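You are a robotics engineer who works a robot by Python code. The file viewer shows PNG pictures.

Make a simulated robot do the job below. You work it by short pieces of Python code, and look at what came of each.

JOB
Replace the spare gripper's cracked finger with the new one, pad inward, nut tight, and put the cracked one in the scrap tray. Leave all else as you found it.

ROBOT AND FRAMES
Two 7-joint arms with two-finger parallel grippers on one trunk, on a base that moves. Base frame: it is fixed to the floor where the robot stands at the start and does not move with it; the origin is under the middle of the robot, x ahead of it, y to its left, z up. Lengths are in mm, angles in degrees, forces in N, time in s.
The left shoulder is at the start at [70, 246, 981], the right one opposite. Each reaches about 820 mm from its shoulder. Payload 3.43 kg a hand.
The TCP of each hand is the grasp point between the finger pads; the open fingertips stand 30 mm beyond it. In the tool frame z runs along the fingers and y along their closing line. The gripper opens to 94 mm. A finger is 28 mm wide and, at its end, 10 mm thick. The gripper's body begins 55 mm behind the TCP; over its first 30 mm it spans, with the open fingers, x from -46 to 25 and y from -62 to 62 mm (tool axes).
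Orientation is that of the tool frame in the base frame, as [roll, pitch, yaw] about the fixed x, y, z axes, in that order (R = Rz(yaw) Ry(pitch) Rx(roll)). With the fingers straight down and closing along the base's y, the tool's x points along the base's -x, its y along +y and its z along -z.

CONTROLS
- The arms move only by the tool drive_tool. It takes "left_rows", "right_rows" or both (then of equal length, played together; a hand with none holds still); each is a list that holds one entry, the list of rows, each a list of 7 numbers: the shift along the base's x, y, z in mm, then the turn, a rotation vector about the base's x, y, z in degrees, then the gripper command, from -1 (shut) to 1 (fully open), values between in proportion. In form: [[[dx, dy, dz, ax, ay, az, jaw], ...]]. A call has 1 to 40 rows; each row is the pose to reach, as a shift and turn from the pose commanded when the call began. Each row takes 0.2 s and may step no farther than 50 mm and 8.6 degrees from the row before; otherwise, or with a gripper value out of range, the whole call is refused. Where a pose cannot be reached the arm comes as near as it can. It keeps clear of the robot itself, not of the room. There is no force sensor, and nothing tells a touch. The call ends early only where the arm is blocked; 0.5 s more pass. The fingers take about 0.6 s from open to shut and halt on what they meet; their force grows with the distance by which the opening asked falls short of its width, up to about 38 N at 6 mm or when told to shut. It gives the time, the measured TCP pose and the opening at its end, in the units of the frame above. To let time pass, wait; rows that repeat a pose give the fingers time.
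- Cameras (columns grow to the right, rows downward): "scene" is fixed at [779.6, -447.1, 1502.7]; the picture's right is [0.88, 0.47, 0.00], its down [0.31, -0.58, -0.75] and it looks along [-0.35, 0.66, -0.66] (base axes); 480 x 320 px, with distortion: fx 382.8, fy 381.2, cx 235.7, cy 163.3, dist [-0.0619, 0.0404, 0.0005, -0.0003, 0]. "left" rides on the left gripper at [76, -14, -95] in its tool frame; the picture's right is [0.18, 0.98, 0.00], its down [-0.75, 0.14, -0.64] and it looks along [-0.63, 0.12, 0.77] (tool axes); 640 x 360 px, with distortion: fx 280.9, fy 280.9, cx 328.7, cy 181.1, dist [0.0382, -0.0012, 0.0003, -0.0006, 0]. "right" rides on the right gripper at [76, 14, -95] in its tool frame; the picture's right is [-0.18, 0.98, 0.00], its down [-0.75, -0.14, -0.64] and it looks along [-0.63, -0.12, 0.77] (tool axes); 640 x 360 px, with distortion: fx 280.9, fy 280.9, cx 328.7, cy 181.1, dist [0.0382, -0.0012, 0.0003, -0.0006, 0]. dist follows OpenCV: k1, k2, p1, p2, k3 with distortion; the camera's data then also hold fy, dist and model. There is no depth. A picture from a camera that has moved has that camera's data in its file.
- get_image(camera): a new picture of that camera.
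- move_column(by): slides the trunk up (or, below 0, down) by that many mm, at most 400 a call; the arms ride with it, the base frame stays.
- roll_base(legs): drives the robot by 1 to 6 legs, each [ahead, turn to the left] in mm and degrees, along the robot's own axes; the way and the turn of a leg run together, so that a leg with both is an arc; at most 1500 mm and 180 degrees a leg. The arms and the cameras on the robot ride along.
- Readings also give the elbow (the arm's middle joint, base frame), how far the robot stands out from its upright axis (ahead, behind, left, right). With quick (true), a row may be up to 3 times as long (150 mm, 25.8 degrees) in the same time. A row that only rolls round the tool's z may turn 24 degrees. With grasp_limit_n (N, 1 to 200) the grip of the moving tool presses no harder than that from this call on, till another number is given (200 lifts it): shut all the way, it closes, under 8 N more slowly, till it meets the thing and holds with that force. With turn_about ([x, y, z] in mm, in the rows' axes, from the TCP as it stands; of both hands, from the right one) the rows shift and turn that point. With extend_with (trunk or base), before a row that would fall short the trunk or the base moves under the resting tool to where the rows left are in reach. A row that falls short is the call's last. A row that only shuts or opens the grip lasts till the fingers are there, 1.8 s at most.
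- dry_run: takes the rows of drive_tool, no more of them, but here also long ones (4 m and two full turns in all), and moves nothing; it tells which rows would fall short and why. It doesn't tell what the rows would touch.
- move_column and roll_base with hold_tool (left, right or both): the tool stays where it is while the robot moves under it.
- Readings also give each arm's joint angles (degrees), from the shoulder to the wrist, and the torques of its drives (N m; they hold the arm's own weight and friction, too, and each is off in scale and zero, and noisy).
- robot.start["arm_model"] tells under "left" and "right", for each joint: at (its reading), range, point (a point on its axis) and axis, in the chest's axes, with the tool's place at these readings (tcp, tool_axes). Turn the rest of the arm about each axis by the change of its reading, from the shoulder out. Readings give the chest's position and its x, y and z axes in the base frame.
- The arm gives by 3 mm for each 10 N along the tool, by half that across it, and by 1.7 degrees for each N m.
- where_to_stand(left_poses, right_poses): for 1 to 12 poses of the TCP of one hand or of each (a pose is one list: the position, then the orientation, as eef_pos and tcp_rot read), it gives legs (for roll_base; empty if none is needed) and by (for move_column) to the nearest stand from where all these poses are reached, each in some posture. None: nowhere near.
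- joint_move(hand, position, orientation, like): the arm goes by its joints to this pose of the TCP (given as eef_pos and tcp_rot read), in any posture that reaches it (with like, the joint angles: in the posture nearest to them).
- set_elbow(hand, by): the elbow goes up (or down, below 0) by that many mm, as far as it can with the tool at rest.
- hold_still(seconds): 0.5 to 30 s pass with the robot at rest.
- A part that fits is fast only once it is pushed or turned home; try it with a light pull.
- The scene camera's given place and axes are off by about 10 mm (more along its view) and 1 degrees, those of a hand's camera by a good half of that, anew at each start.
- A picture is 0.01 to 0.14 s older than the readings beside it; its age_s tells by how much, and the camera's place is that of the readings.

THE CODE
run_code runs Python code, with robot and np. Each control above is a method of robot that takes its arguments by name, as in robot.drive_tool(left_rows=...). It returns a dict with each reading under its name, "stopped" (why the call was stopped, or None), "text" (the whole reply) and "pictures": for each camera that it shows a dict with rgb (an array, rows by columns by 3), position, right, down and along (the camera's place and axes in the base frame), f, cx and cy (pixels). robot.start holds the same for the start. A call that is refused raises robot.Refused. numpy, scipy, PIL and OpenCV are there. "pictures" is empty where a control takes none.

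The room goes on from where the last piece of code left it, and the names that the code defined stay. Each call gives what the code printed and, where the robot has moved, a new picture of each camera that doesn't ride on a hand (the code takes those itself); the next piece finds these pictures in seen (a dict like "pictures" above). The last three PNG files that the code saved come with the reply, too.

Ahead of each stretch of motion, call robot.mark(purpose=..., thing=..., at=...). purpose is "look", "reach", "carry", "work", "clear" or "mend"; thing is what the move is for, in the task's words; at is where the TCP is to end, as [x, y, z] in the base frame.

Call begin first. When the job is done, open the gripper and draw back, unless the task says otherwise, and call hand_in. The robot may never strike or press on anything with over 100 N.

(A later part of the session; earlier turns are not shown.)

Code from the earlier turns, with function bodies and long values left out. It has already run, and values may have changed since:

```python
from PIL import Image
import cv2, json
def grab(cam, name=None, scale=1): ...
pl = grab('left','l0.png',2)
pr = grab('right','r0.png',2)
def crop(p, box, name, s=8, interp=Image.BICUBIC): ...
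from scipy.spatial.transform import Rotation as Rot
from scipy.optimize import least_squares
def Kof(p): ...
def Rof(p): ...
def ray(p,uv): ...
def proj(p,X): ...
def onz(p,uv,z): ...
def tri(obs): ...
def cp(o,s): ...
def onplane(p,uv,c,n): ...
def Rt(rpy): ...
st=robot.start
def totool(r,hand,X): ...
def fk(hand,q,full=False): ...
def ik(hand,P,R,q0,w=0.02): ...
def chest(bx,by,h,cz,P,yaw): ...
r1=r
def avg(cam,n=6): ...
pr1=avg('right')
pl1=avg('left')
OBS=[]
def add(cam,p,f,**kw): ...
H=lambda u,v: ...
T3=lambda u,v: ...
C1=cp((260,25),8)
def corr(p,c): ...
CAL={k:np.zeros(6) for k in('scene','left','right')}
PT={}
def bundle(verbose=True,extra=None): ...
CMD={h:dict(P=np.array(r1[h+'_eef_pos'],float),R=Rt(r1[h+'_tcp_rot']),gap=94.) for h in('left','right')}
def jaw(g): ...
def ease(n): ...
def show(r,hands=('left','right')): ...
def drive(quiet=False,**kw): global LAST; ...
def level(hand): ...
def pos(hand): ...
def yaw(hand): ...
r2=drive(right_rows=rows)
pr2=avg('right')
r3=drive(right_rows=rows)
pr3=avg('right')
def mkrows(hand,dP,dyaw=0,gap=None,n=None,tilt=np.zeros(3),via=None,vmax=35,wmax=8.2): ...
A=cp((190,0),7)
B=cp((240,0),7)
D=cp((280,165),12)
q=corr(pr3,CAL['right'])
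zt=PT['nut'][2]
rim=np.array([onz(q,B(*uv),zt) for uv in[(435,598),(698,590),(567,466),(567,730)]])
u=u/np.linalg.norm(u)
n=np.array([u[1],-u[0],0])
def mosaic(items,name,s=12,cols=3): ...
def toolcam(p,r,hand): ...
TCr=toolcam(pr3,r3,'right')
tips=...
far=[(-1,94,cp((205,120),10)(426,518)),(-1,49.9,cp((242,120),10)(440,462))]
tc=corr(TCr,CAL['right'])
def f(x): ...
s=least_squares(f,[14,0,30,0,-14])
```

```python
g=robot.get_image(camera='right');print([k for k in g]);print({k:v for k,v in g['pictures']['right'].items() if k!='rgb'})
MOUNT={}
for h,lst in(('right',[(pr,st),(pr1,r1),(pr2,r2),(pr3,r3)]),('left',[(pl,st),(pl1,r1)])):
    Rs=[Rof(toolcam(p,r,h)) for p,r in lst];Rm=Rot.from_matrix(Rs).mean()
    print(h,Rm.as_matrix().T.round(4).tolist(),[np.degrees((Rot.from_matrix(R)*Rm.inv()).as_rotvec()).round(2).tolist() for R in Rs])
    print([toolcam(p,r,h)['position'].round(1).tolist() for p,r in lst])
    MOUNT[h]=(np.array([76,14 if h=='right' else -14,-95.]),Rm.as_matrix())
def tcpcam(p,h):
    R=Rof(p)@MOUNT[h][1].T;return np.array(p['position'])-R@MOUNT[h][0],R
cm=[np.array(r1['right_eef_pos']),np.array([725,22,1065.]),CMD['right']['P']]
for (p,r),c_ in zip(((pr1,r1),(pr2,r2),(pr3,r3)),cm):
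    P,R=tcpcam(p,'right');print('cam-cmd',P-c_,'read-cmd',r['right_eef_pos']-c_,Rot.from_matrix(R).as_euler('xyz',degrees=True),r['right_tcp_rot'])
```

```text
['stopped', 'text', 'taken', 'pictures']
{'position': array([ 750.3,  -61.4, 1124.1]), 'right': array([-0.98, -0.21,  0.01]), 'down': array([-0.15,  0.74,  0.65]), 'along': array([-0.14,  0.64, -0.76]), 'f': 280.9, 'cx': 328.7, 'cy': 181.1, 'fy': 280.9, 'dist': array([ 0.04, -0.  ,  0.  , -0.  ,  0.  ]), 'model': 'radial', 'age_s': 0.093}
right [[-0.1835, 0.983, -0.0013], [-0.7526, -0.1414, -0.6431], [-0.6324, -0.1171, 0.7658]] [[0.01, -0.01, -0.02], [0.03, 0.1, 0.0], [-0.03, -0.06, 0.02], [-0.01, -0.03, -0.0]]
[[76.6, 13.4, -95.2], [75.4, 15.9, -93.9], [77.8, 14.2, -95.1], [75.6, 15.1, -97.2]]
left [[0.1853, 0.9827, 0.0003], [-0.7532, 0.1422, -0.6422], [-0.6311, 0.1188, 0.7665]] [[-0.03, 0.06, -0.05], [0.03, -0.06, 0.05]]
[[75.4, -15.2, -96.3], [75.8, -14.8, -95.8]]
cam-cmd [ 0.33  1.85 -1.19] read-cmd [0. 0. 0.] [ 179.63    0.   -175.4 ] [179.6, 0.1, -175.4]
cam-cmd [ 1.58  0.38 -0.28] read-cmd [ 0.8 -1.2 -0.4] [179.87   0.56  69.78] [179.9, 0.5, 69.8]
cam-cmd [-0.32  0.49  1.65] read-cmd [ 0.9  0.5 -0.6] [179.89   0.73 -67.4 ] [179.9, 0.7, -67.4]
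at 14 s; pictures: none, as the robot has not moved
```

```python
NUT=PT['nut'].copy()
cur=(pos('right')+tcpcam(pr3,'right')[0]+CMD['right']['P']+[.5,.5,0])/3
tgt=np.array([NUT[0],NUT[1],949.5]);print(cur)
rows=mkrows('right',tgt-cur,-91,gap=36,tilt=level('right'),via=[np.r_[(tgt-cur)[:2],-20]])
for i,row in enumerate(rows): row[6]=jaw(max(36,50-4*(i+1)))
print(len(rows),robot.dry_run(right_rows=[rows])['text'])
robot.mark(purpose='reach',thing='nut',at=tgt.tolist())
r4=drive(right_rows=rows);print([l for l in r4['text'].split('\n') if 'allow' in l])
pr4=avg('right');print(tcpcam(pr4,'right')[0])
Image.fromarray(pr4['rgb']).resize((1280,720),Image.LANCZOS).save('r4.png')
crop(pr4,(240,60,440,210),'c2.png',7)
ps4=avg('scene');crop(ps4,(285,170,385,290),'c1.png',8)
```

```text
[ 734.06   15.2  1028.75]
14 every row is in reach
t 17.0 stopped None
right [736.1, 17.1, 950.5] [179.8, 0.2, -158.4] gap 36.2 cmd [736.88  16.21 949.15] 
  q [101.3, 39.1, 101.0, 93.0, 48.6, 136.8, 168.1] tau [20.46, 0.07, 6.86, -0.17, 0.01, -0.15, 0.16]
["right joints allow a turn about the tool's z of: [20.0, -350.0]"]
[736.91  18.72 951.2 ]
at 17 s; pictures: scene, r4.png, c2.png, c1.png
```

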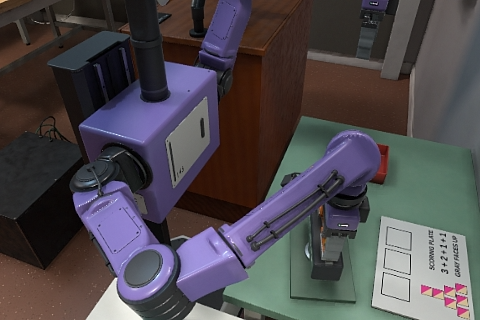

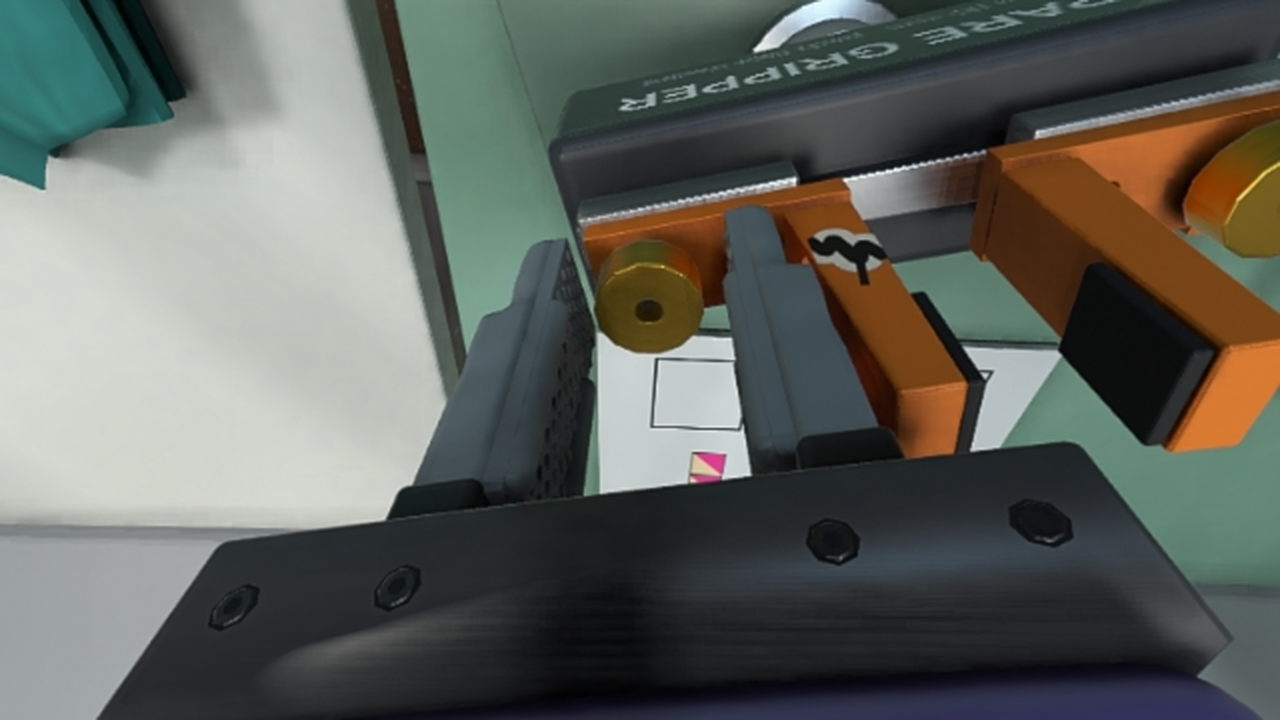

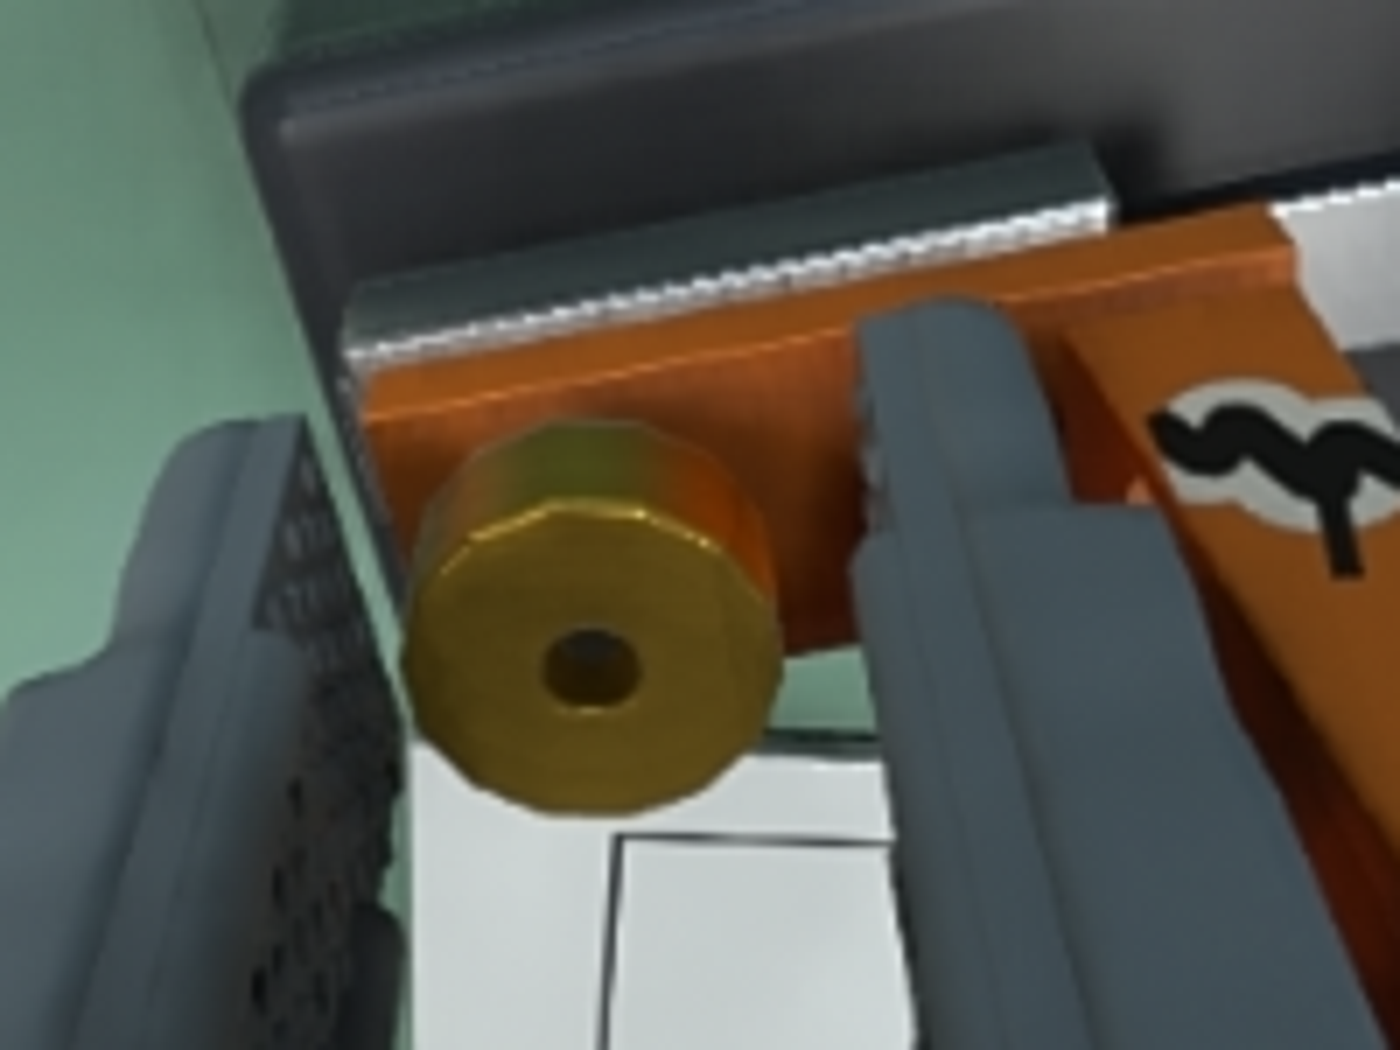

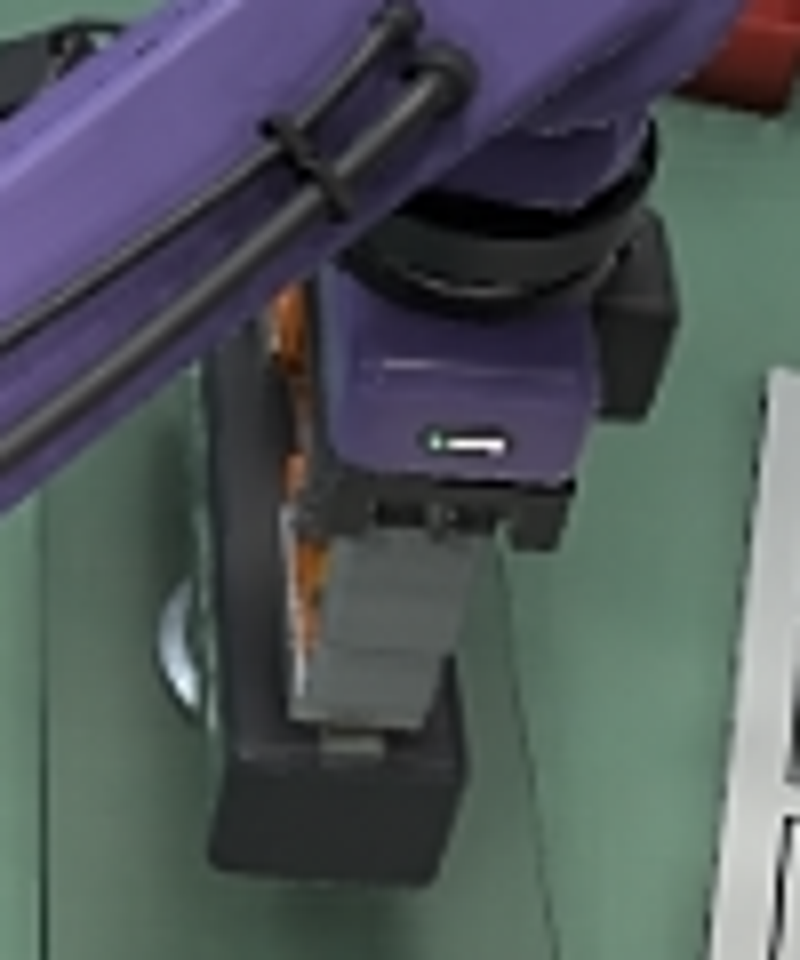

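```python
E=cp((240,60),7)
add('right',pr4,E,nut=(592,666))
add('right',pr4,H,tB=(899,391),tC=(966,382),t2A=(1225,346))
import inspect
def bundle(verbose=True,extra=None,sp=0.7,showpts=None):
    from collections import Counter
    cnt=Counter(o[2] for o in OBS);names=[k for k in cnt if cnt[k]>1]
    obs=[o for o in OBS if o[2] in names]
    X0=[PT[k] if k in PT else tri([(o[1],o[3]) for o in obs if o[2]==k])[0] for k in names]
    cams=list(CAL);pics=[]
    for o in obs:
        if o[0]!='scene' and not any(o[1] is q for q in pics): pics.append(o[1])
    groups={}
    for o in obs: groups.setdefault(id(o[1]),[]).append(o)
    pi={id(q):i for i,q in enumerate(pics)}
    def unpack(x):
        return {k:x[6*i:6*i+6] for i,k in enumerate(cams)},x[18:18+6*len(pics)].reshape(-1,6),dict(zip(names,x[18+6*len(pics):].reshape(-1,3)))
    def res(x,rep=False):
        c,d,P=unpack(x);out=[]
        for g,os_ in groups.items():
            cam,p=os_[0][:2];cc=c[cam]+(d[pi[g]] if g in pi else 0)
            q=corr(p,cc);e=proj(q,[P[o[2]] for o in os_])-np.array([o[3] for o in os_])
            if rep:
                p['fit']={k:q[k] for k in q if k not in('fit',)}
                if verbose: print(cam,np.round(p['position']),(Rof(p)@d[pi[g]][:3] if g in pi else ''),{o[2]:round(float(np.linalg.norm(k)),1) for o,k in zip(os_,e) if np.linalg.norm(k)>.6})
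            out.append(e.ravel()/0.35)
        for k in cams: out.append(c[k]/(np.r_[8,8,12,.8,.8,.8] if k=='scene' else np.r_[4,4,4,.5,.5,.5]))
        out.append((d/np.r_[sp,sp,sp,.06,.06,.06]).ravel())
        for h,T in TIPS.items():
            tc=corr(NOM[h],c[h])
            out.append(np.concatenate([(proj(tc,[x_,s*(g/2+.8),29.5])[0]-uv)/np.array([.7,1.]) for x_,s,g,uv in T])/np.sqrt(len(T)/3))
        return np.concatenate(out)
    s=least_squares(res,np.r_[np.concatenate([CAL[k] for k in cams]),np.zeros(6*len(pics)),np.ravel(X0)],loss='soft_l1',f_scale=2)
    c,d,P=unpack(s.x);CAL.update(c);PT.update(P)
    sd=np.sqrt(np.diag(np.linalg.inv(s.jac.T@s.jac)));sc,_,sP=unpack(sd)
    res(s.x,True)
    if verbose:
        for k in cams:print(k,c[k],'+-',sc[k])
        for k in (showpts or P):print(k,P[k],'+-',sP[k])
NOM={}
for h,p in(('right',pr1),('left',pl1)):
    q={k:p[k] for k in('f','fy','cx','cy','dist')};q['position']=MOUNT[h][0];q['right'],q['down'],q['along']=MOUNT[h][1].T;NOM[h]=q
TIPS={'right':[(13.7,s,g,uv) for s,g,uv in tips]+[(-13.7,s,g,uv) for s,g,uv in far]}
bundle(showpts=['nut','pin','stud','tA','tB','tC','tD','ntop','hin','hout'])
tc=corr(NOM['right'],CAL['right']);print(tc['position'])
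def intool(p,h,X):
    f=p['fit'];t=corr(NOM[h],CAL[h]);return t['position']+Rof(t)@(Rof(f).T@(np.array(X)-f['position']))
print('nut in tool',intool(pr4,'right',PT['nut']))
s=least_squares(f,[14,0,30,0,-14]);print(s.x)
zt=intool(pr4,'right',PT['nut'])[2]
print([onz(tc,E(*uv),zt) for uv in[(402,665),(782,650),(592,500),(600,818)]])
print('bottom rim',onplane(tc,E(592,418),intool(pr4,'right',PT['nut'])+[12.7,0,0],np.array([1.,0,0])))
```

```text
scene [ 780. -447. 1503.]  {}
left [ 394.  250. 1257.] [-0.24 -0.03 -0.04] {'pFR': 0.7, 'pNL': 1.4}
right [ 270.  -83. 1264.] [ 0.59  0.27 -0.15] {'trA': 0.7}
right [ 493.   71. 1262.] [ 0.72 -0.13  1.44] {'tD': 0.6}
left [ 585.  413. 1258.] [0.12 0.14 0.11] {}
right [ 766.   90. 1159.] [-0.47  0.21  0.78] {'tD': 0.7, 'pNL': 0.6}
right [ 750.  -61. 1124.] [ 0.13  0.39 -1.26] {}
right [ 661.    4. 1046.] [-1.03 -0.82 -1.05] {}
scene [ 10.35   6.5  -10.27   0.68  -0.38   0.45] +- [2.44 2.72 1.81 0.19 0.16 0.17]
left [ 4.23 -0.93 -4.23 -0.34  0.1  -0.16] +- [2.38 2.35 1.48 0.25 0.24 0.15]
right [0.24 1.66 2.81 0.04 0.19 0.23] +- [0.29 0.44 0.64 0.12 0.09 0.11]
nut [737.4   16.67 934.38] +- [0.48 0.46 1.08]
pin [727.49  40.71 918.95] +- [0.49 0.49 1.19]
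stud [737.29  16.64 930.92] +- [0.49 0.49 1.22]
tA [731.98  58.42 982.45] +- [0.48 0.49 0.89]
tB [712.15  50.03 982.63] +- [0.48 0.45 0.85]
tC [708.58  58.54 982.81] +- [0.48 0.46 0.85]
tD [728.18  66.79 983.27] +- [0.51 0.5  0.9 ]
ntop [712.72 318.4  871.02] +- [0.96 1.07 1.6 ]
hin [717.02 299.37 808.06] +- [0.91 1.08 1.74]
hout [722.74 273.96 808.1 ] +- [0.84 0.96 1.68]
[ 72.93  13.67 -93.92]
nut in tool [-0.99 -1.72 15.73]
[ 13.54  -0.1   29.7    0.8  -13.67]
[array([  1.35, -14.27,  15.73]), array([-2.28, 11.03, 15.73]), array([11.3 ,  0.74, 15.73]), array([-14.18,  -3.74,  15.73])]
bottom rim [11.71  0.76 25.86]
at 17 s; pictures: none, as the robot has not moved
```

```python
robot.mark(purpose='reach',thing='nut',at=[737.4,16.7,952])
d=[1.5,-1.2,2.0]
r5=drive(right_rows=[[*d,0,0,0,jaw(32)],[*d,0,0,0,-1],[*d,0,0,0,-1]])
pr5=avg('right');print(tcpcam(pr5,'right')[0])
crop(pr5,(270,95,380,195),'c2.png',12)
```

```text
t 17.8 stopped None
right [736.2, 15.8, 951.1] [179.8, 0.2, -158.4] gap 24.8 cmd [738.38  15.01 951.15] 
  q [101.4, 39.1, 100.9, 92.8, 48.6, 136.8, 167.9] tau [22.22, -0.54, 7.65, -0.92, -0.21, -0.63, 0.12]
[735.81  16.31 949.91]
at 18 s; pictures: scene, c2.png
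```

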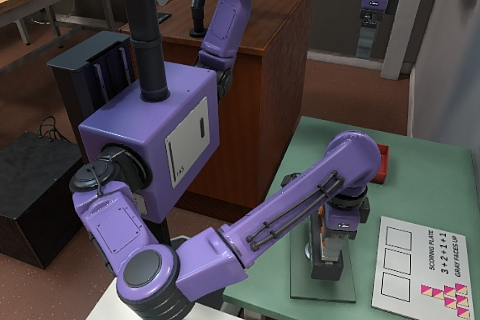

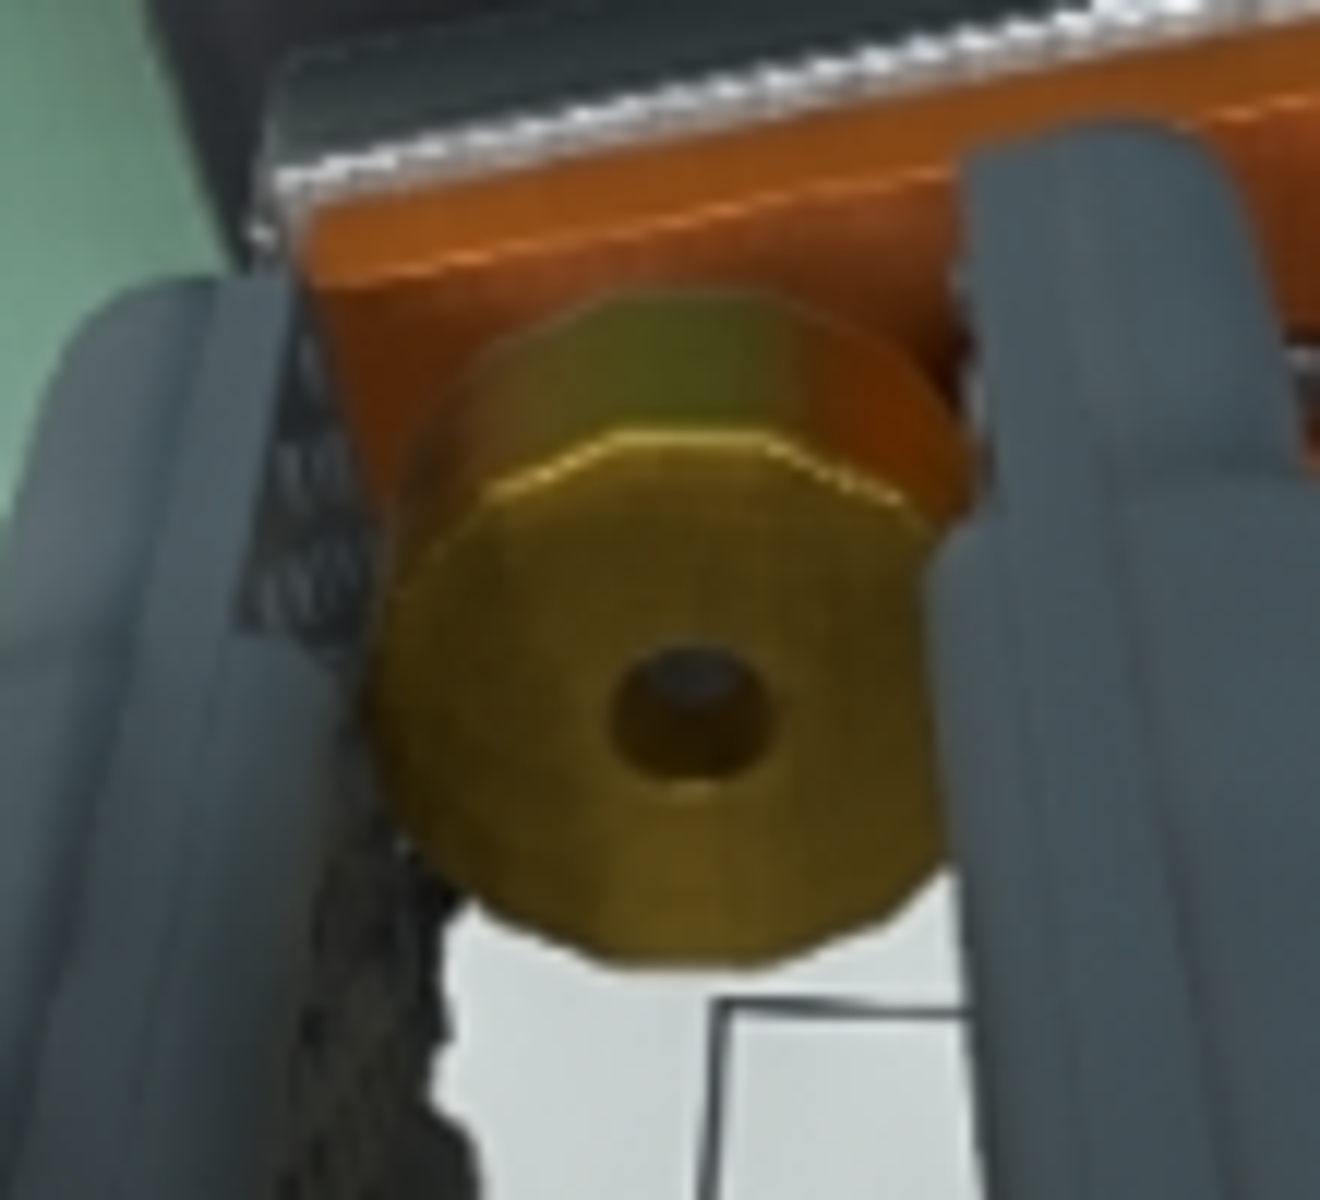

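```python
def nutin(p,uv,z=15.7): return onz(corr(NOM['right'],CAL['right']),uv,z)
F5=cp((270,95),12)
print(nutin(pr5,F5(694,714)))
def rollrows(total,g,dz=0,w=16,start=(3,7,12),end=(10,5)):
    sg=np.sign(total);mid=abs(total)-sum(start)-sum(end);k=int(np.ceil(mid/w))
    a=np.cumsum(list(start)+[mid/k]*k+list(end))
    return [[0,0,float(dz*x/abs(total)),0,0,float(sg*x),g] for x in a]
robot.mark(purpose='work',thing='nut (unscrew)',at=[737.4,16.7,953])
try:
    r6=drive(right_rows=rollrows(335,-1,dz=1.0))
except robot.Refused as e:
    print('refused',e);r6=drive(right_rows=rollrows(335,-1,dz=0))
print([l for l in r6['text'].split('\n') if 'allow' in l])
pr6=avg('right');print(tcpcam(pr6,'right')[0])
Image.fromarray(pr6['rgb']).resize((1280,720),Image.LANCZOS).save('r4.png')
crop(pr6,(270,95,380,195),'c2.png',12)
```

```text
[-1.05 -0.15 15.7 ]
t 23.2 stopped None
right [736.8, 16.0, 952.3] [179.7, 0.1, 176.8] gap 24.8 cmd [738.38  15.01 952.15] 
  q [124.1, 37.9, 71.9, 92.5, 79.4, 113.3, -158.0] tau [24.06, -1.51, 7.47, -3.94, -0.45, -0.7, 0.02]
["right joints allow a turn about the tool's z of: [360.0, -10.0]"]
[736.82  16.9  950.46]
at 23 s; pictures: scene, r4.png, c2.png
```

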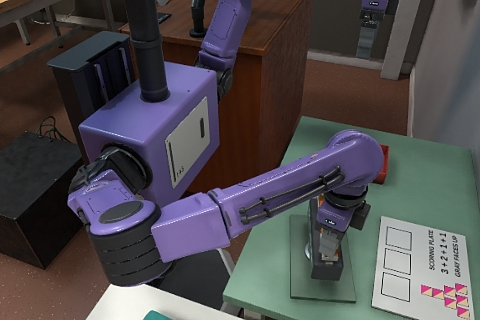

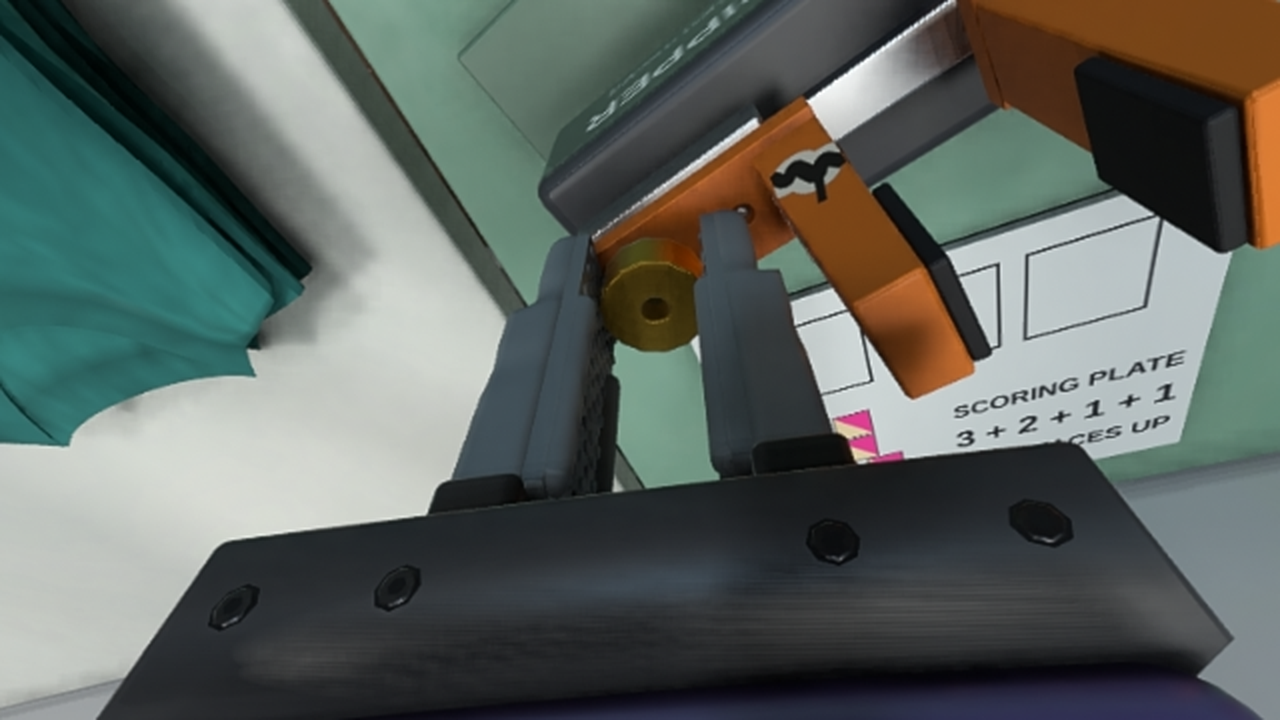

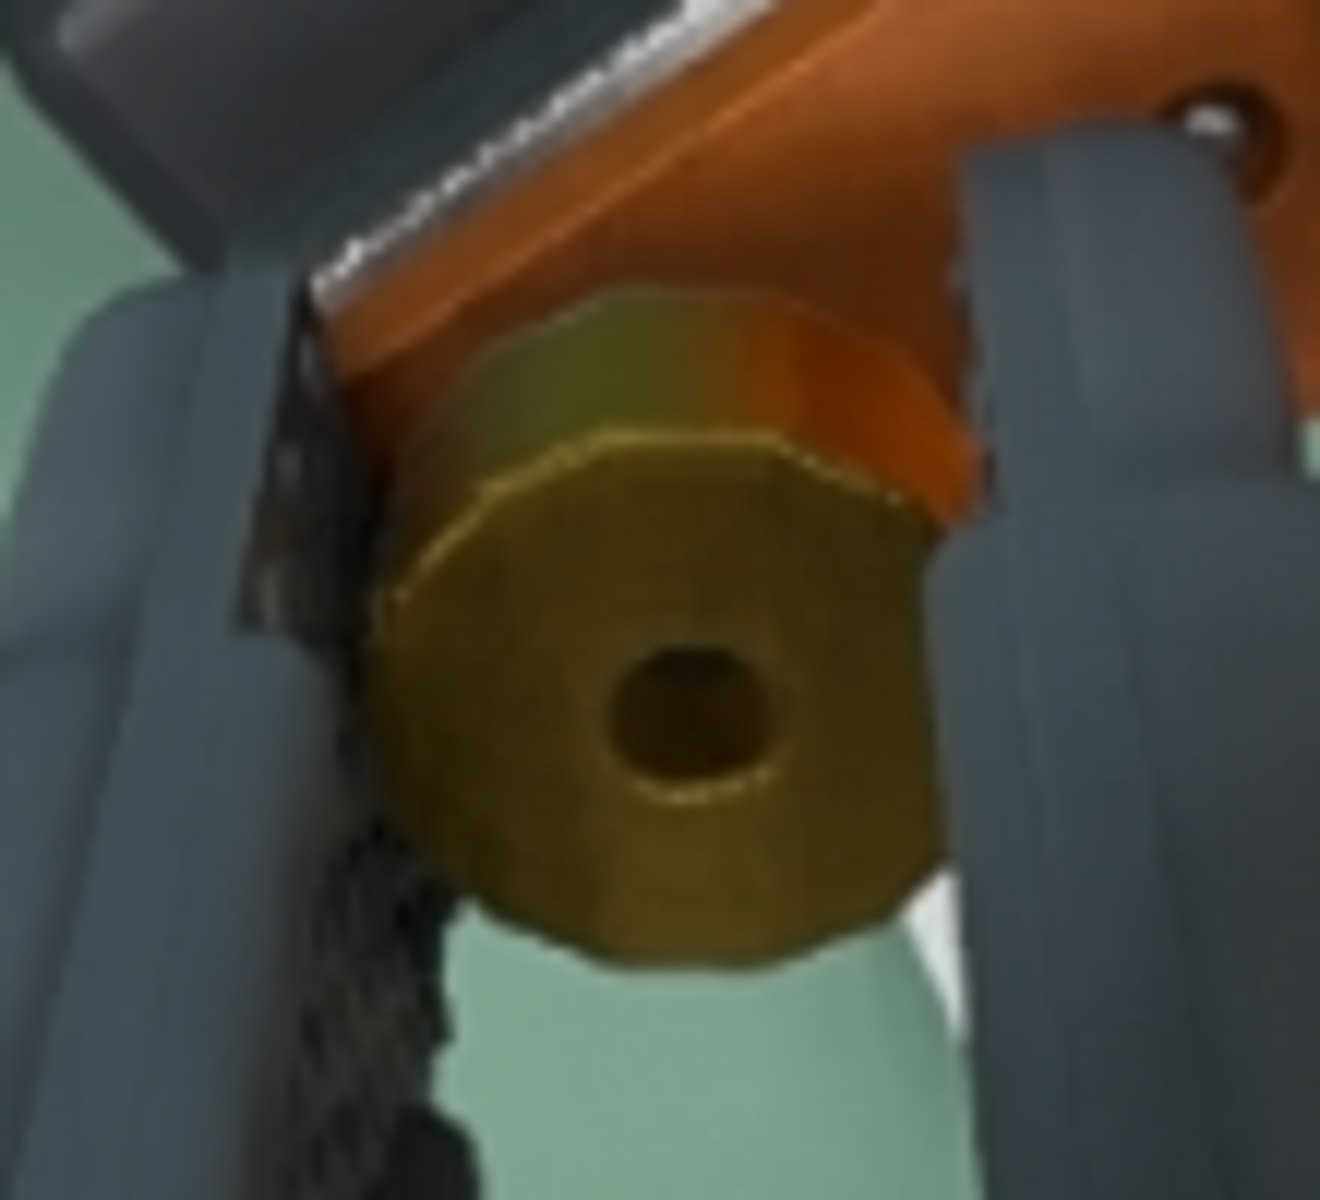

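```python
crop(pr5,(390,50,640,240),'c1.png',6)
crop(pr6,(390,20,640,210),'c2.png',6)
```

```text
at 23 s; pictures: c1.png, c2.png
```

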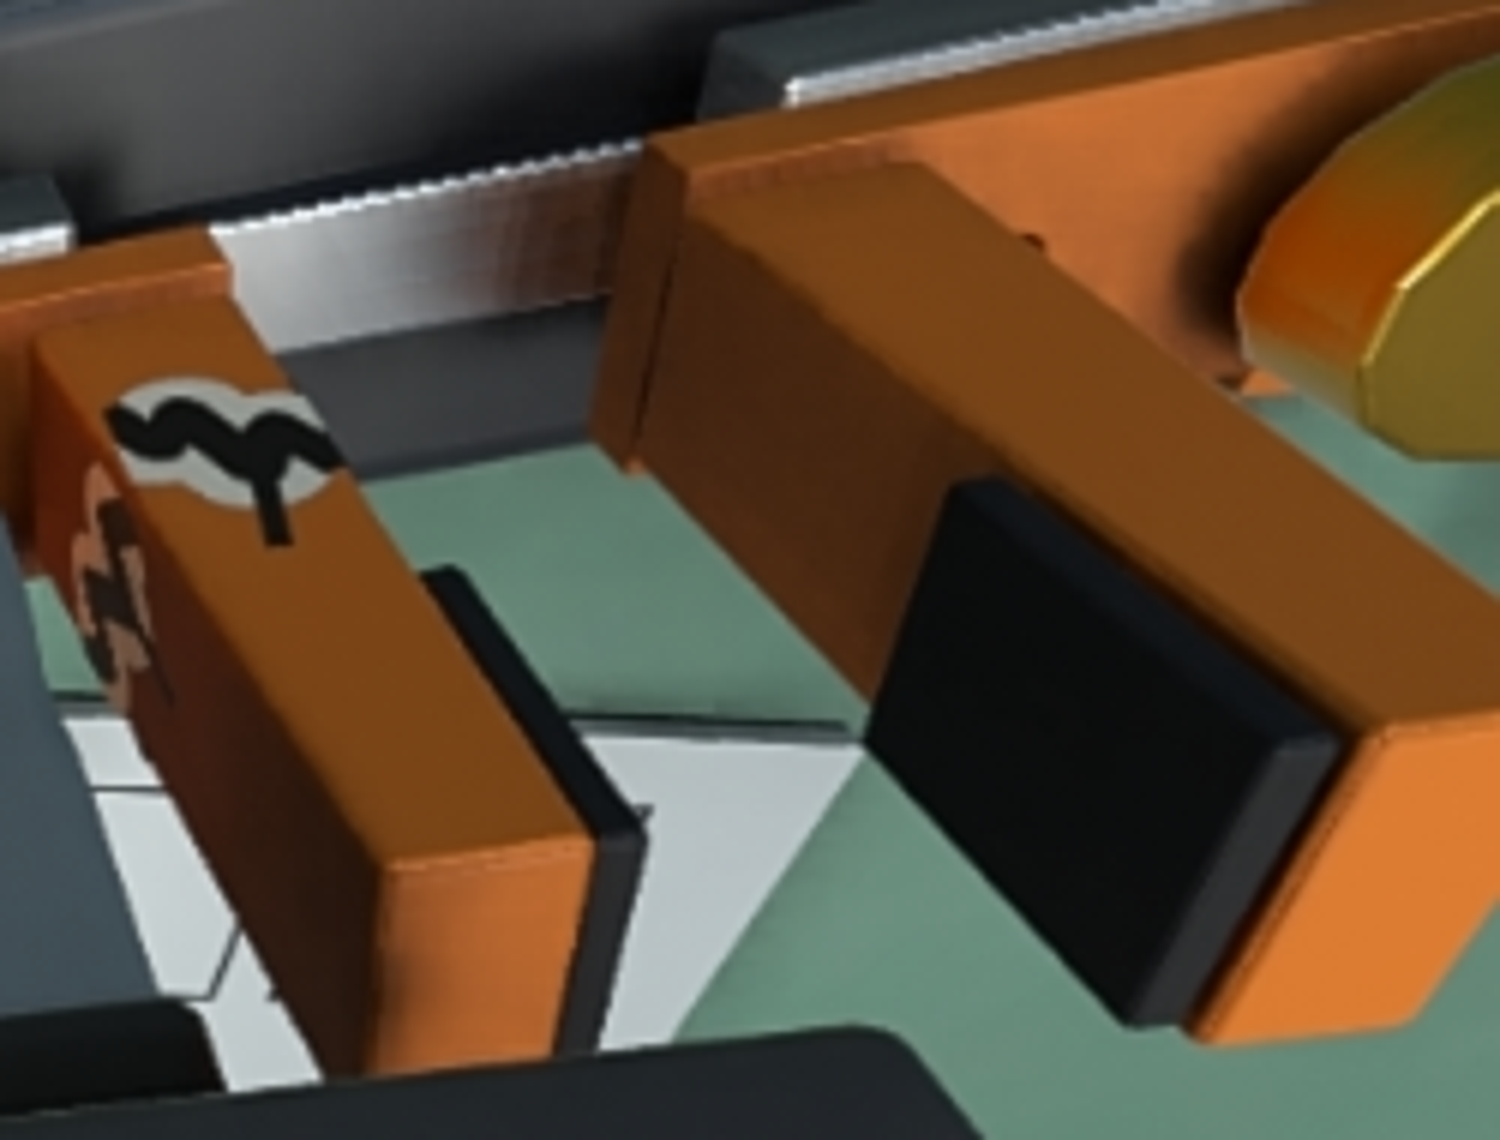

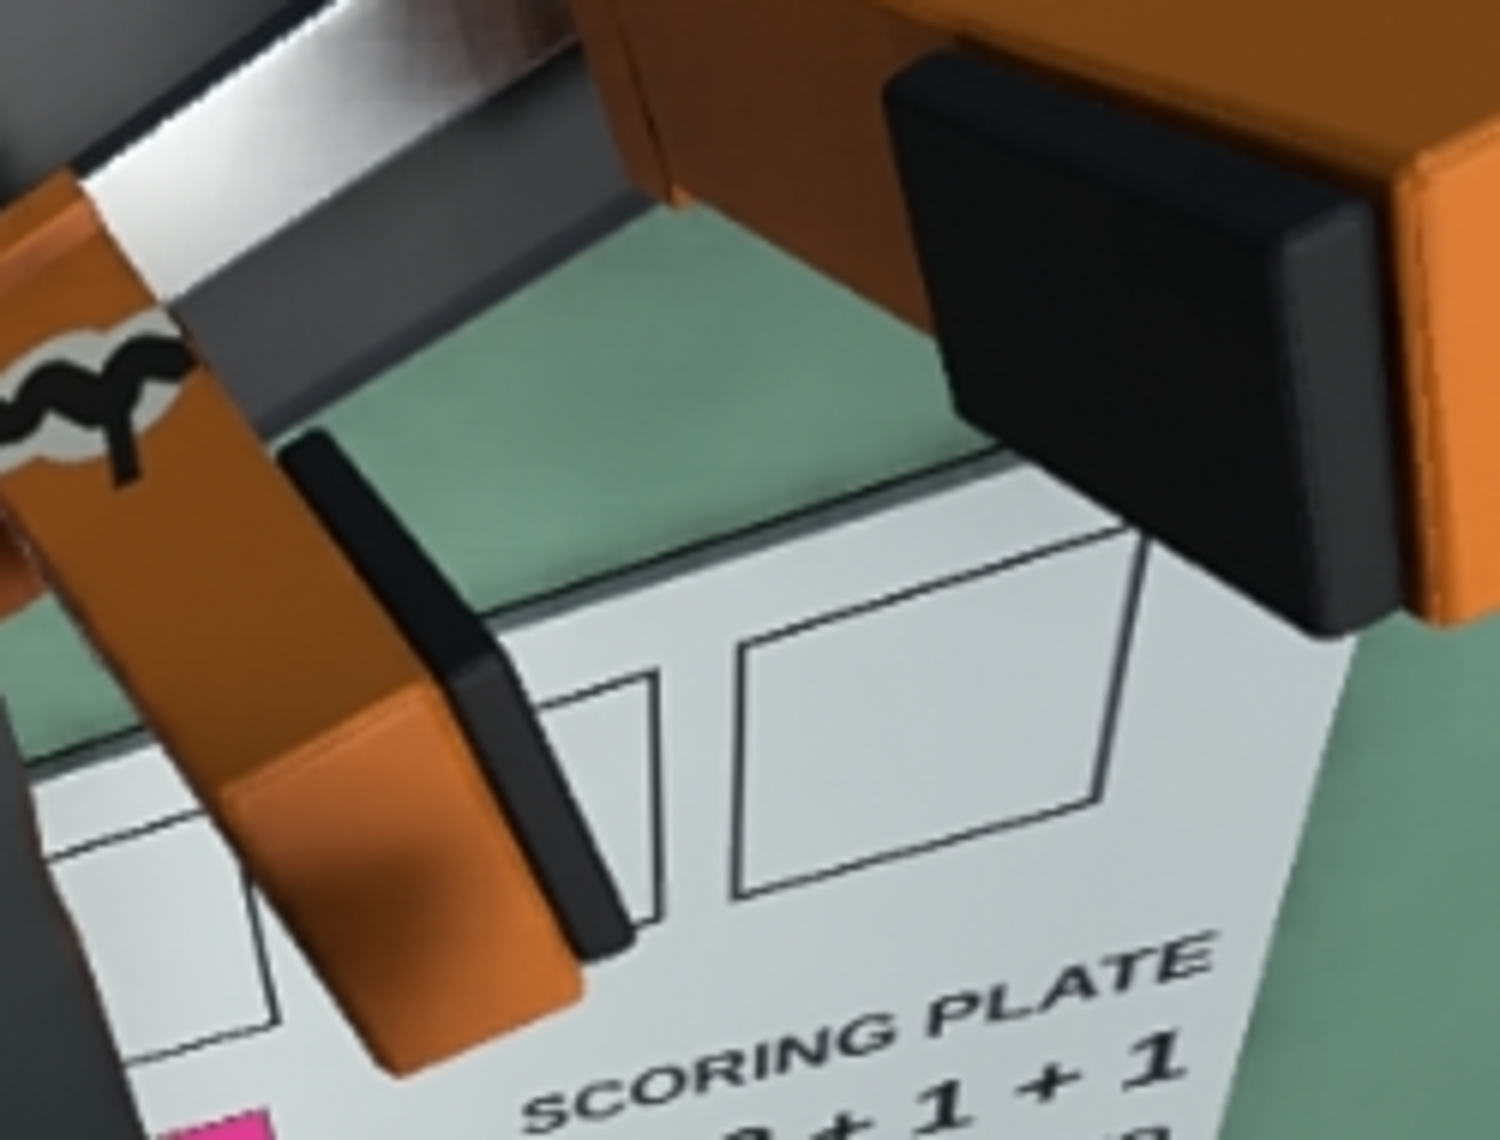

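```python
G5=cp((390,50),6);G6=cp((390,20),6)
add('right',pr5,G5,tB=(385,868),tC=(590,841),t2A=(1378,735),t2D=(1205,1046),f2=(630,472),f1=(208,224),crk=(277,546),pd2=(1285,752))
add('right',pr6,G6,tB=(228,795),tC=(430,686),tD=(585,997),tA=(398,1080),t2A=(1412,168),t2D=(1435,630),f2=(673,208),f1=(70,168),crk=(126,486),pd2=(1280,250))
add('right',pr3,D,t2D=(578,680))
add('right',pr5,F5,nut=(694,714))
add('right',pr6,F5,nutb=(692,714))
bundle(showpts=['nut','pin','stud','tA','tB','tC','tD','t2A','t2D','f1','f2','crk','pd2'])
def tcpfit(p,h):
    f=p['fit'];t=corr(NOM[h],CAL[h]);R=Rof(f)@Rof(t).T;return f['position']-R@t['position'],Rot.from_matrix(R).as_euler('xyz',degrees=True)
for p in(pr2,pr3,pr4,pr5,pr6):print(*tcpfit(p,'right'))
```

```text
scene [ 780. -447. 1503.]  {}
left [ 394.  250. 1257.] [-0.26 -0.07 -0.03] {'pFR': 0.7, 'pNL': 1.4}
right [ 270.  -83. 1264.] [ 0.59  0.29 -0.11] {'trA': 0.7}
right [ 493.   71. 1262.] [ 0.71 -0.11  1.36] {'tD': 0.7}
left [ 585.  413. 1258.] [0.13 0.18 0.1 ] {}
right [ 766.   90. 1159.] [-0.42  0.16  0.86] {'pNL': 0.6}
right [ 750.  -61. 1124.] [ 0.08  0.32 -1.38] {'tD': 0.9, 't2D': 0.8}
right [ 661.    4. 1046.] [-1.21 -0.93 -1.15] {}
right [ 660.    1. 1045.] [ 0.44  0.3  -0.16] {'t2D': 0.8}
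right [ 662.   35. 1046.] [-0.37 -0.16  0.18] {'tB': 0.6}
scene [ 10.46   6.29 -10.25   0.66  -0.39   0.47] +- [2.42 2.7  1.78 0.19 0.16 0.17]
left [ 4.43 -1.09 -4.08 -0.32  0.1  -0.17] +- [2.35 2.33 1.46 0.25 0.24 0.15]
right [0.32 1.75 2.85 0.08 0.17 0.21] +- [0.27 0.41 0.62 0.11 0.08 0.11]
nut [737.33  16.68 934.12] +- [0.42 0.37 0.88]
pin [727.43  40.67 918.66] +- [0.43 0.41 1.01]
stud [737.24  16.58 930.7 ] +- [0.43 0.41 1.05]
tA [732.    58.22 982.41] +- [0.41 0.4  0.73]
tB [712.14  50.09 982.32] +- [0.39 0.37 0.72]
tC [708.46  58.49 982.62] +- [0.39 0.38 0.72]
tD [728.16  66.56 982.75] +- [0.41 0.41 0.73]
t2A [696.15  89.04 982.45] +- [0.41 0.45 0.72]
t2D [715.35  96.25 983.31] +- [0.5  0.6  0.79]
f1 [706.3   58.21 911.18] +- [0.55 0.53 1.47]
f2 [716.75  96.72 920.18] +- [0.61 0.81 1.36]
crk [710.3   52.2  954.72] +- [0.5  0.43 0.97]
pd2 [697.75  85.63 982.73] +- [0.44 0.52 0.77]
[ 726.23   22.52 1065.56] [179.85   0.55  69.81]
[ 733.43   15.51 1028.68] [179.89   0.74 -67.38]
[735.66  17.78 950.01] [ 179.92    0.06 -158.4 ]
[736.3   16.52 949.77] [ 179.93    0.03 -158.52]
[736.43  16.79 950.61] [179.74  -0.31 176.73]
at 23 s; pictures: none, as the robot has not moved
```

```python
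def cycle(total,dz_back,dz_turn,dxy=(0,0),gap=34,w=21,wb=23):
    rows=[[0,0,0,0,0,0,jaw(gap)]]
    back=rollrows(-total,jaw(gap),dz_back,w=wb,start=(8,16),end=(14,6))
    for r_ in back:
        s=abs(r_[5]/total);r_[0]=dxy[0]*s;r_[1]=dxy[1]*s
    rows+=back;e=back[-1];rows.append(e[:6]+[-1])
    for r_ in rollrows(total,-1,dz_turn,w=w,start=(6,14),end=(14,6)):
        rows.append([e[0],e[1],e[2]+r_[2],0,0,e[5]+r_[5],-1])
    return rows
def track(p0,p1,uv,h=9,s=14):
    a=cv2.cvtColor(p0['rgb'],cv2.COLOR_RGB2GRAY).astype(np.float32);b=cv2.cvtColor(p1['rgb'],cv2.COLOR_RGB2GRAY).astype(np.float32)
    pts=np.array(uv,np.float32).reshape(-1,1,2)
    o,st_,err=cv2.calcOpticalFlowPyrLK(p0['rgb'],p1['rgb'],pts,None,winSize=(2*h+1,2*h+1),maxLevel=2,criteria=(3,50,.001))
    return o.reshape(-1,2),err.ravel()
def pnp(p,h,names,uvs):
    X=np.array([PT[k] if isinstance(k,str) else k for k in names])
    def f(d): return np.r_[(proj(corr(p,CAL[h]+d),X)-uvs).ravel()/.3,d/np.r_[1.5,1.5,1.5,.07,.07,.07]]
    s=least_squares(f,np.zeros(6),loss='soft_l1');q=corr(p,CAL[h]+s.x);p['fit']={k:q[k] for k in q if k!='fit'}
    return tcpfit(p,h),np.abs(s.fun[:-6]).max()*.3
REF6=[(o[2],o[3]) for o in OBS if o[1] is pr6 and o[2] not in('nutb',)]
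def posefrom6(p):
    uv,err=track(pr6,p,[u for k,u in REF6]);return pnp(p,'right',[k for k,u in REF6],uv)
rows=cycle(335,-0.5,3.0);print(len(rows))
robot.mark(purpose='work',thing='nut (unscrew)',at=[737.4,16.7,953])
r7=drive(right_rows=rows)
pr7=avg('right');print(posefrom6(pr7))
crop(pr7,(270,95,380,195),'c2.png',8)
```

```text
38
t 32.2 stopped None
right [738.3, 15.3, 952.7] [179.7, 0.0, 176.6] gap 23.1 cmd [738.38  15.01 954.65] 
  q [124.6, 37.7, 71.4, 92.3, 79.7, 113.1, -158.0] tau [24.07, -0.8, 7.44, -3.74, -0.32, -0.38, 0.02]
((array([738.1 ,  16.78, 952.47]), array([179.84,  -0.06, 176.67])), np.float64(4.618460127144658))
at 32 s; pictures: scene, c2.png
```

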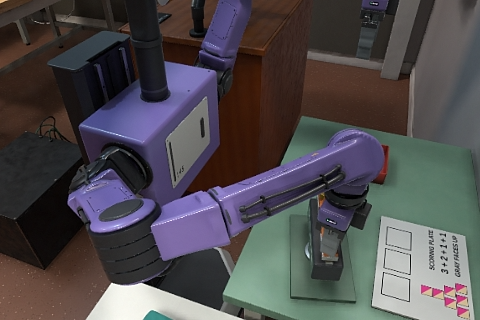

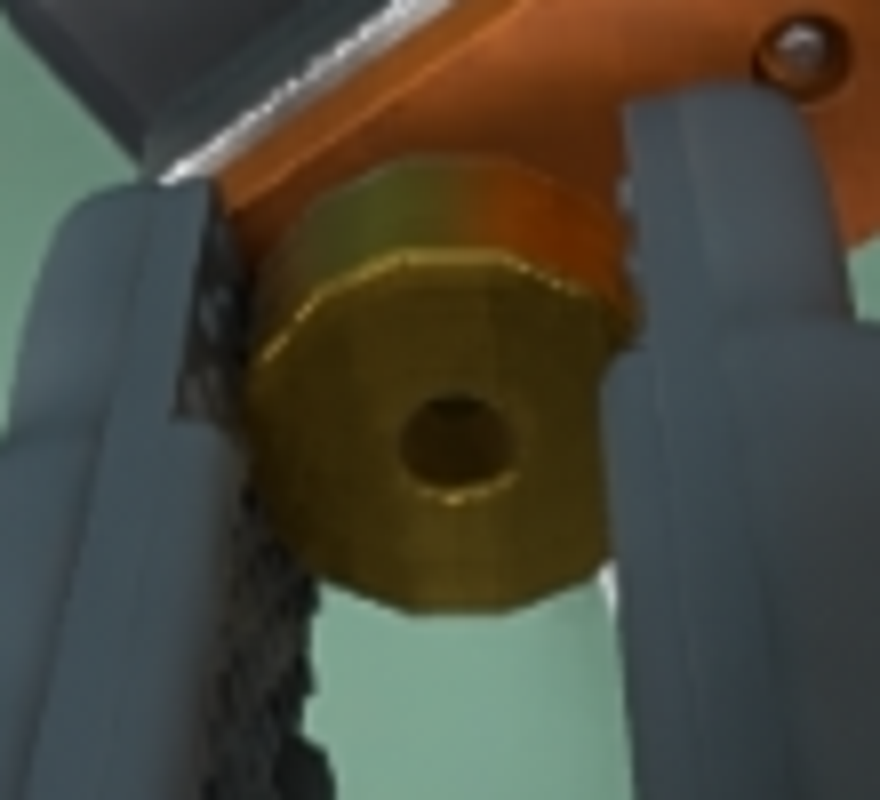

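```python
def holec(p,guess=(327,152)):
    g=p['rgb'].astype(float)[:,:,1];x0,y0=int(guess[0])-14,int(guess[1])-14
    w=cv2.resize(g[y0:y0+29,x0:x0+29],None,fx=8,fy=8,interpolation=cv2.INTER_CUBIC)
    lo=np.percentile(w,5);hi=np.median(w);m=(w<(lo+hi)/2).astype(np.uint8)
    n_,lab,stt,cen=cv2.connectedComponentsWithStats(m)
    k=min(range(1,n_),key=lambda i:np.hypot(*(cen[i]-116))+(1e3 if stt[i,4]<2000 else 0))
    return np.array([x0,y0])+(np.array([stt[k,0]+stt[k,2]/2,stt[k,1]+stt[k,3]/2]))/8-.5
def nutz(p,uv):
    o,d=ray(p['fit'],uv);t=((PT['nut'][:2]-o[:2])@d[:2])/(d[:2]@d[:2]);X=o+d*t
    return X,intool(p,'right',X)
for p in(pr5,pr6,pr7):
    uv=holec(p);print(uv,*nutz(p,uv))
uv,err=track(pr6,pr7,[u for k,u in REF6]);print(uv-[u for k,u in REF6],err,[k for k,u in REF6])
print(proj(pr7['fit'],[PT[k] for k,u in REF6])-uv)
Image.fromarray(pr7['rgb']).resize((1280,720),Image.LANCZOS).save('r4.png')
```

```text
[327.25 154.  ] [737.31  16.76 934.12] [-1.02 -0.17 15.65]
[327.06 153.88] [737.3   16.56 934.9 ] [-0.97 -0.25 15.7 ]
[326.38 149.44] [737.31  16.63 935.57] [ 0.76 -0.24 16.9 ]
[[  0.37  -3.65]
 [ -2.45  -8.62]
 [ -2.26  -7.43]
 [ -2.13  -7.8 ]
 [ -3.27 -10.61]
 [ -3.3   -9.31]
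 [ -0.12  -5.78]
 [ -0.88  -5.37]
 [ -1.48  -6.62]
 [ -3.25 -10.25]] [11.    3.24  7.07  2.6   1.31  4.45  2.53  4.45  2.56  0.88] ['tB', 'tC', 'tD', 'tA', 't2A', 't2D', 'f2', 'f1', 'crk', 'pd2']
[[-3.19 -4.62]
 [ 0.07  0.03]
 [ 0.18 -0.41]
 [ 0.25  0.09]
 [-0.16  0.73]
 [ 0.53  0.2 ]
 [-0.89 -0.18]
 [-0.07 -0.36]
 [-0.02 -0.18]
 [ 0.06  0.2 ]]
at 32 s; pictures: r4.png
```

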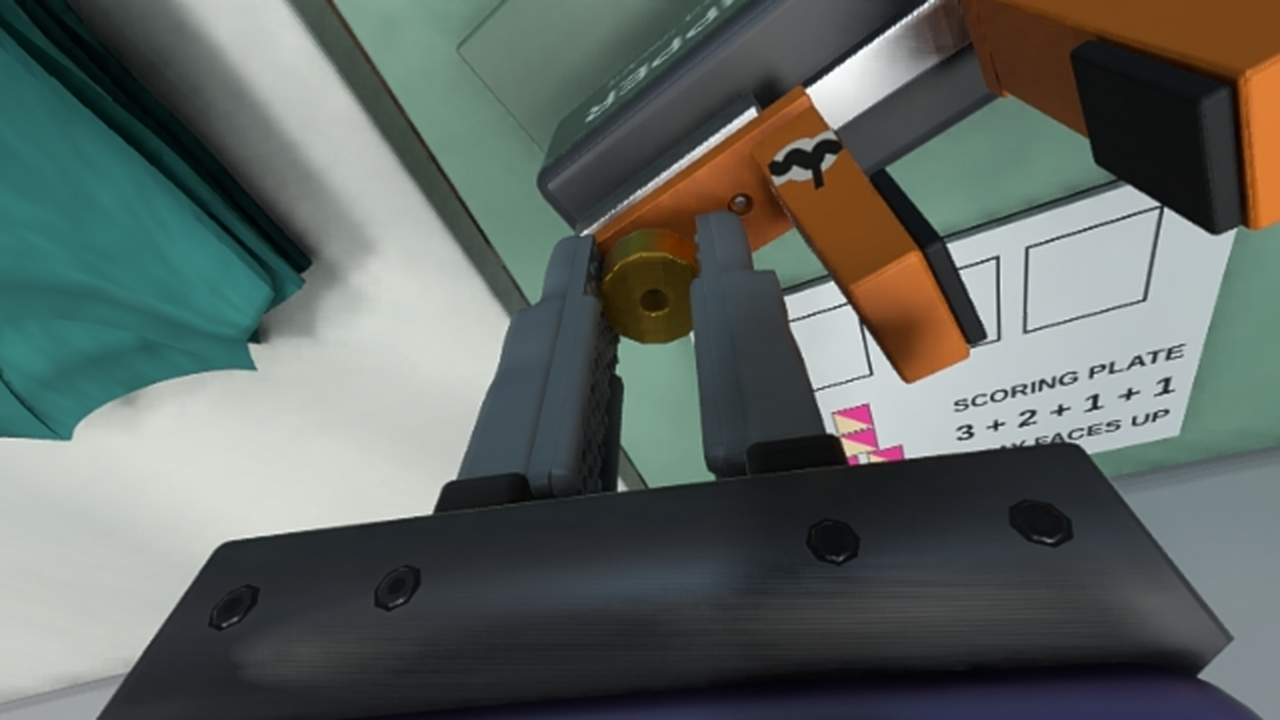

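```python
REF6=[(k,u) for k,u in REF6 if k!='tB']
def posefrom6(p):
    X=[PT[k] for k,u in REF6];guess=proj(corr(p,CAL['right']),X).astype(np.float32).reshape(-1,1,2)
    pts=np.array([u for k,u in REF6],np.float32).reshape(-1,1,2)
    o,st_,err=cv2.calcOpticalFlowPyrLK(pr6['rgb'],p['rgb'],pts,guess.copy(),winSize=(19,19),maxLevel=1,criteria=(3,50,.001),flags=cv2.OPTFLOW_USE_INITIAL_FLOW)
    return pnp(p,'right',[k for k,u in REF6],o.reshape(-1,2))
print(posefrom6(pr7));NZ=[934.12,934.9,nutz(pr7,holec(pr7))[0][2]];STK=[pr6,pr7]
def stroke(dxy=(0,0)):
    zc=NZ[-1]+16-0.15
    r=drive(right_rows=cycle(335,zc-CMD['right']['P'][2],3.5,dxy=dxy),quiet=True)
    p=avg('right',4);STK.append(p);pf=posefrom6(p);X,t=nutz(p,holec(p));NZ.append(X[2])
    print(len(NZ)-1,r['time'],'gap',r['right_finger_gap'],'tcp',pf[0][0],'res',round(pf[1],1),'cmd',CMD['right']['P'],'nut',X,'in hand',t,'tau',r['right_joint torques'])
    return r['stopped'] is None and 0.3<NZ[-1]-NZ[-2]<1.7
robot.mark(purpose='work',thing='nut (unscrew)',at=[737.4,16.7,954])
ok=stroke((-0.6,0))
if ok: ok=stroke()
print(NZ)
crop(STK[-1],(250,70,420,195),'c2.png',8)
```

```text
((array([738.14,  16.81, 952.46]), array([179.86,  -0.07, 176.68])), np.float64(0.8791187774274363))
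3 41.2 gap 24.5 tcp [738.54  16.79 951.95] res 0.9 cmd [737.78  15.01 954.96] nut [737.32  16.65 936.63] in hand [ 1.18 -0.22 15.33] tau [23.63, -2.06, 7.71, -2.9, 0.17, -0.2, 0.02]
4 50.2 gap 23.2 tcp [737.17  16.78 954.  ] res 0.7 cmd [737.78  15.01 955.98] nut [737.31  16.63 937.69] in hand [-0.18 -0.18 16.32] tau [22.18, -1.55, 6.79, -2.97, -0.12, -0.3, 0.02]
[934.12, 934.9, np.float64(935.6136301582123), np.float64(936.6251689384327), np.float64(937.6859928288602)]
at 50 s; pictures: scene, c2.png
```

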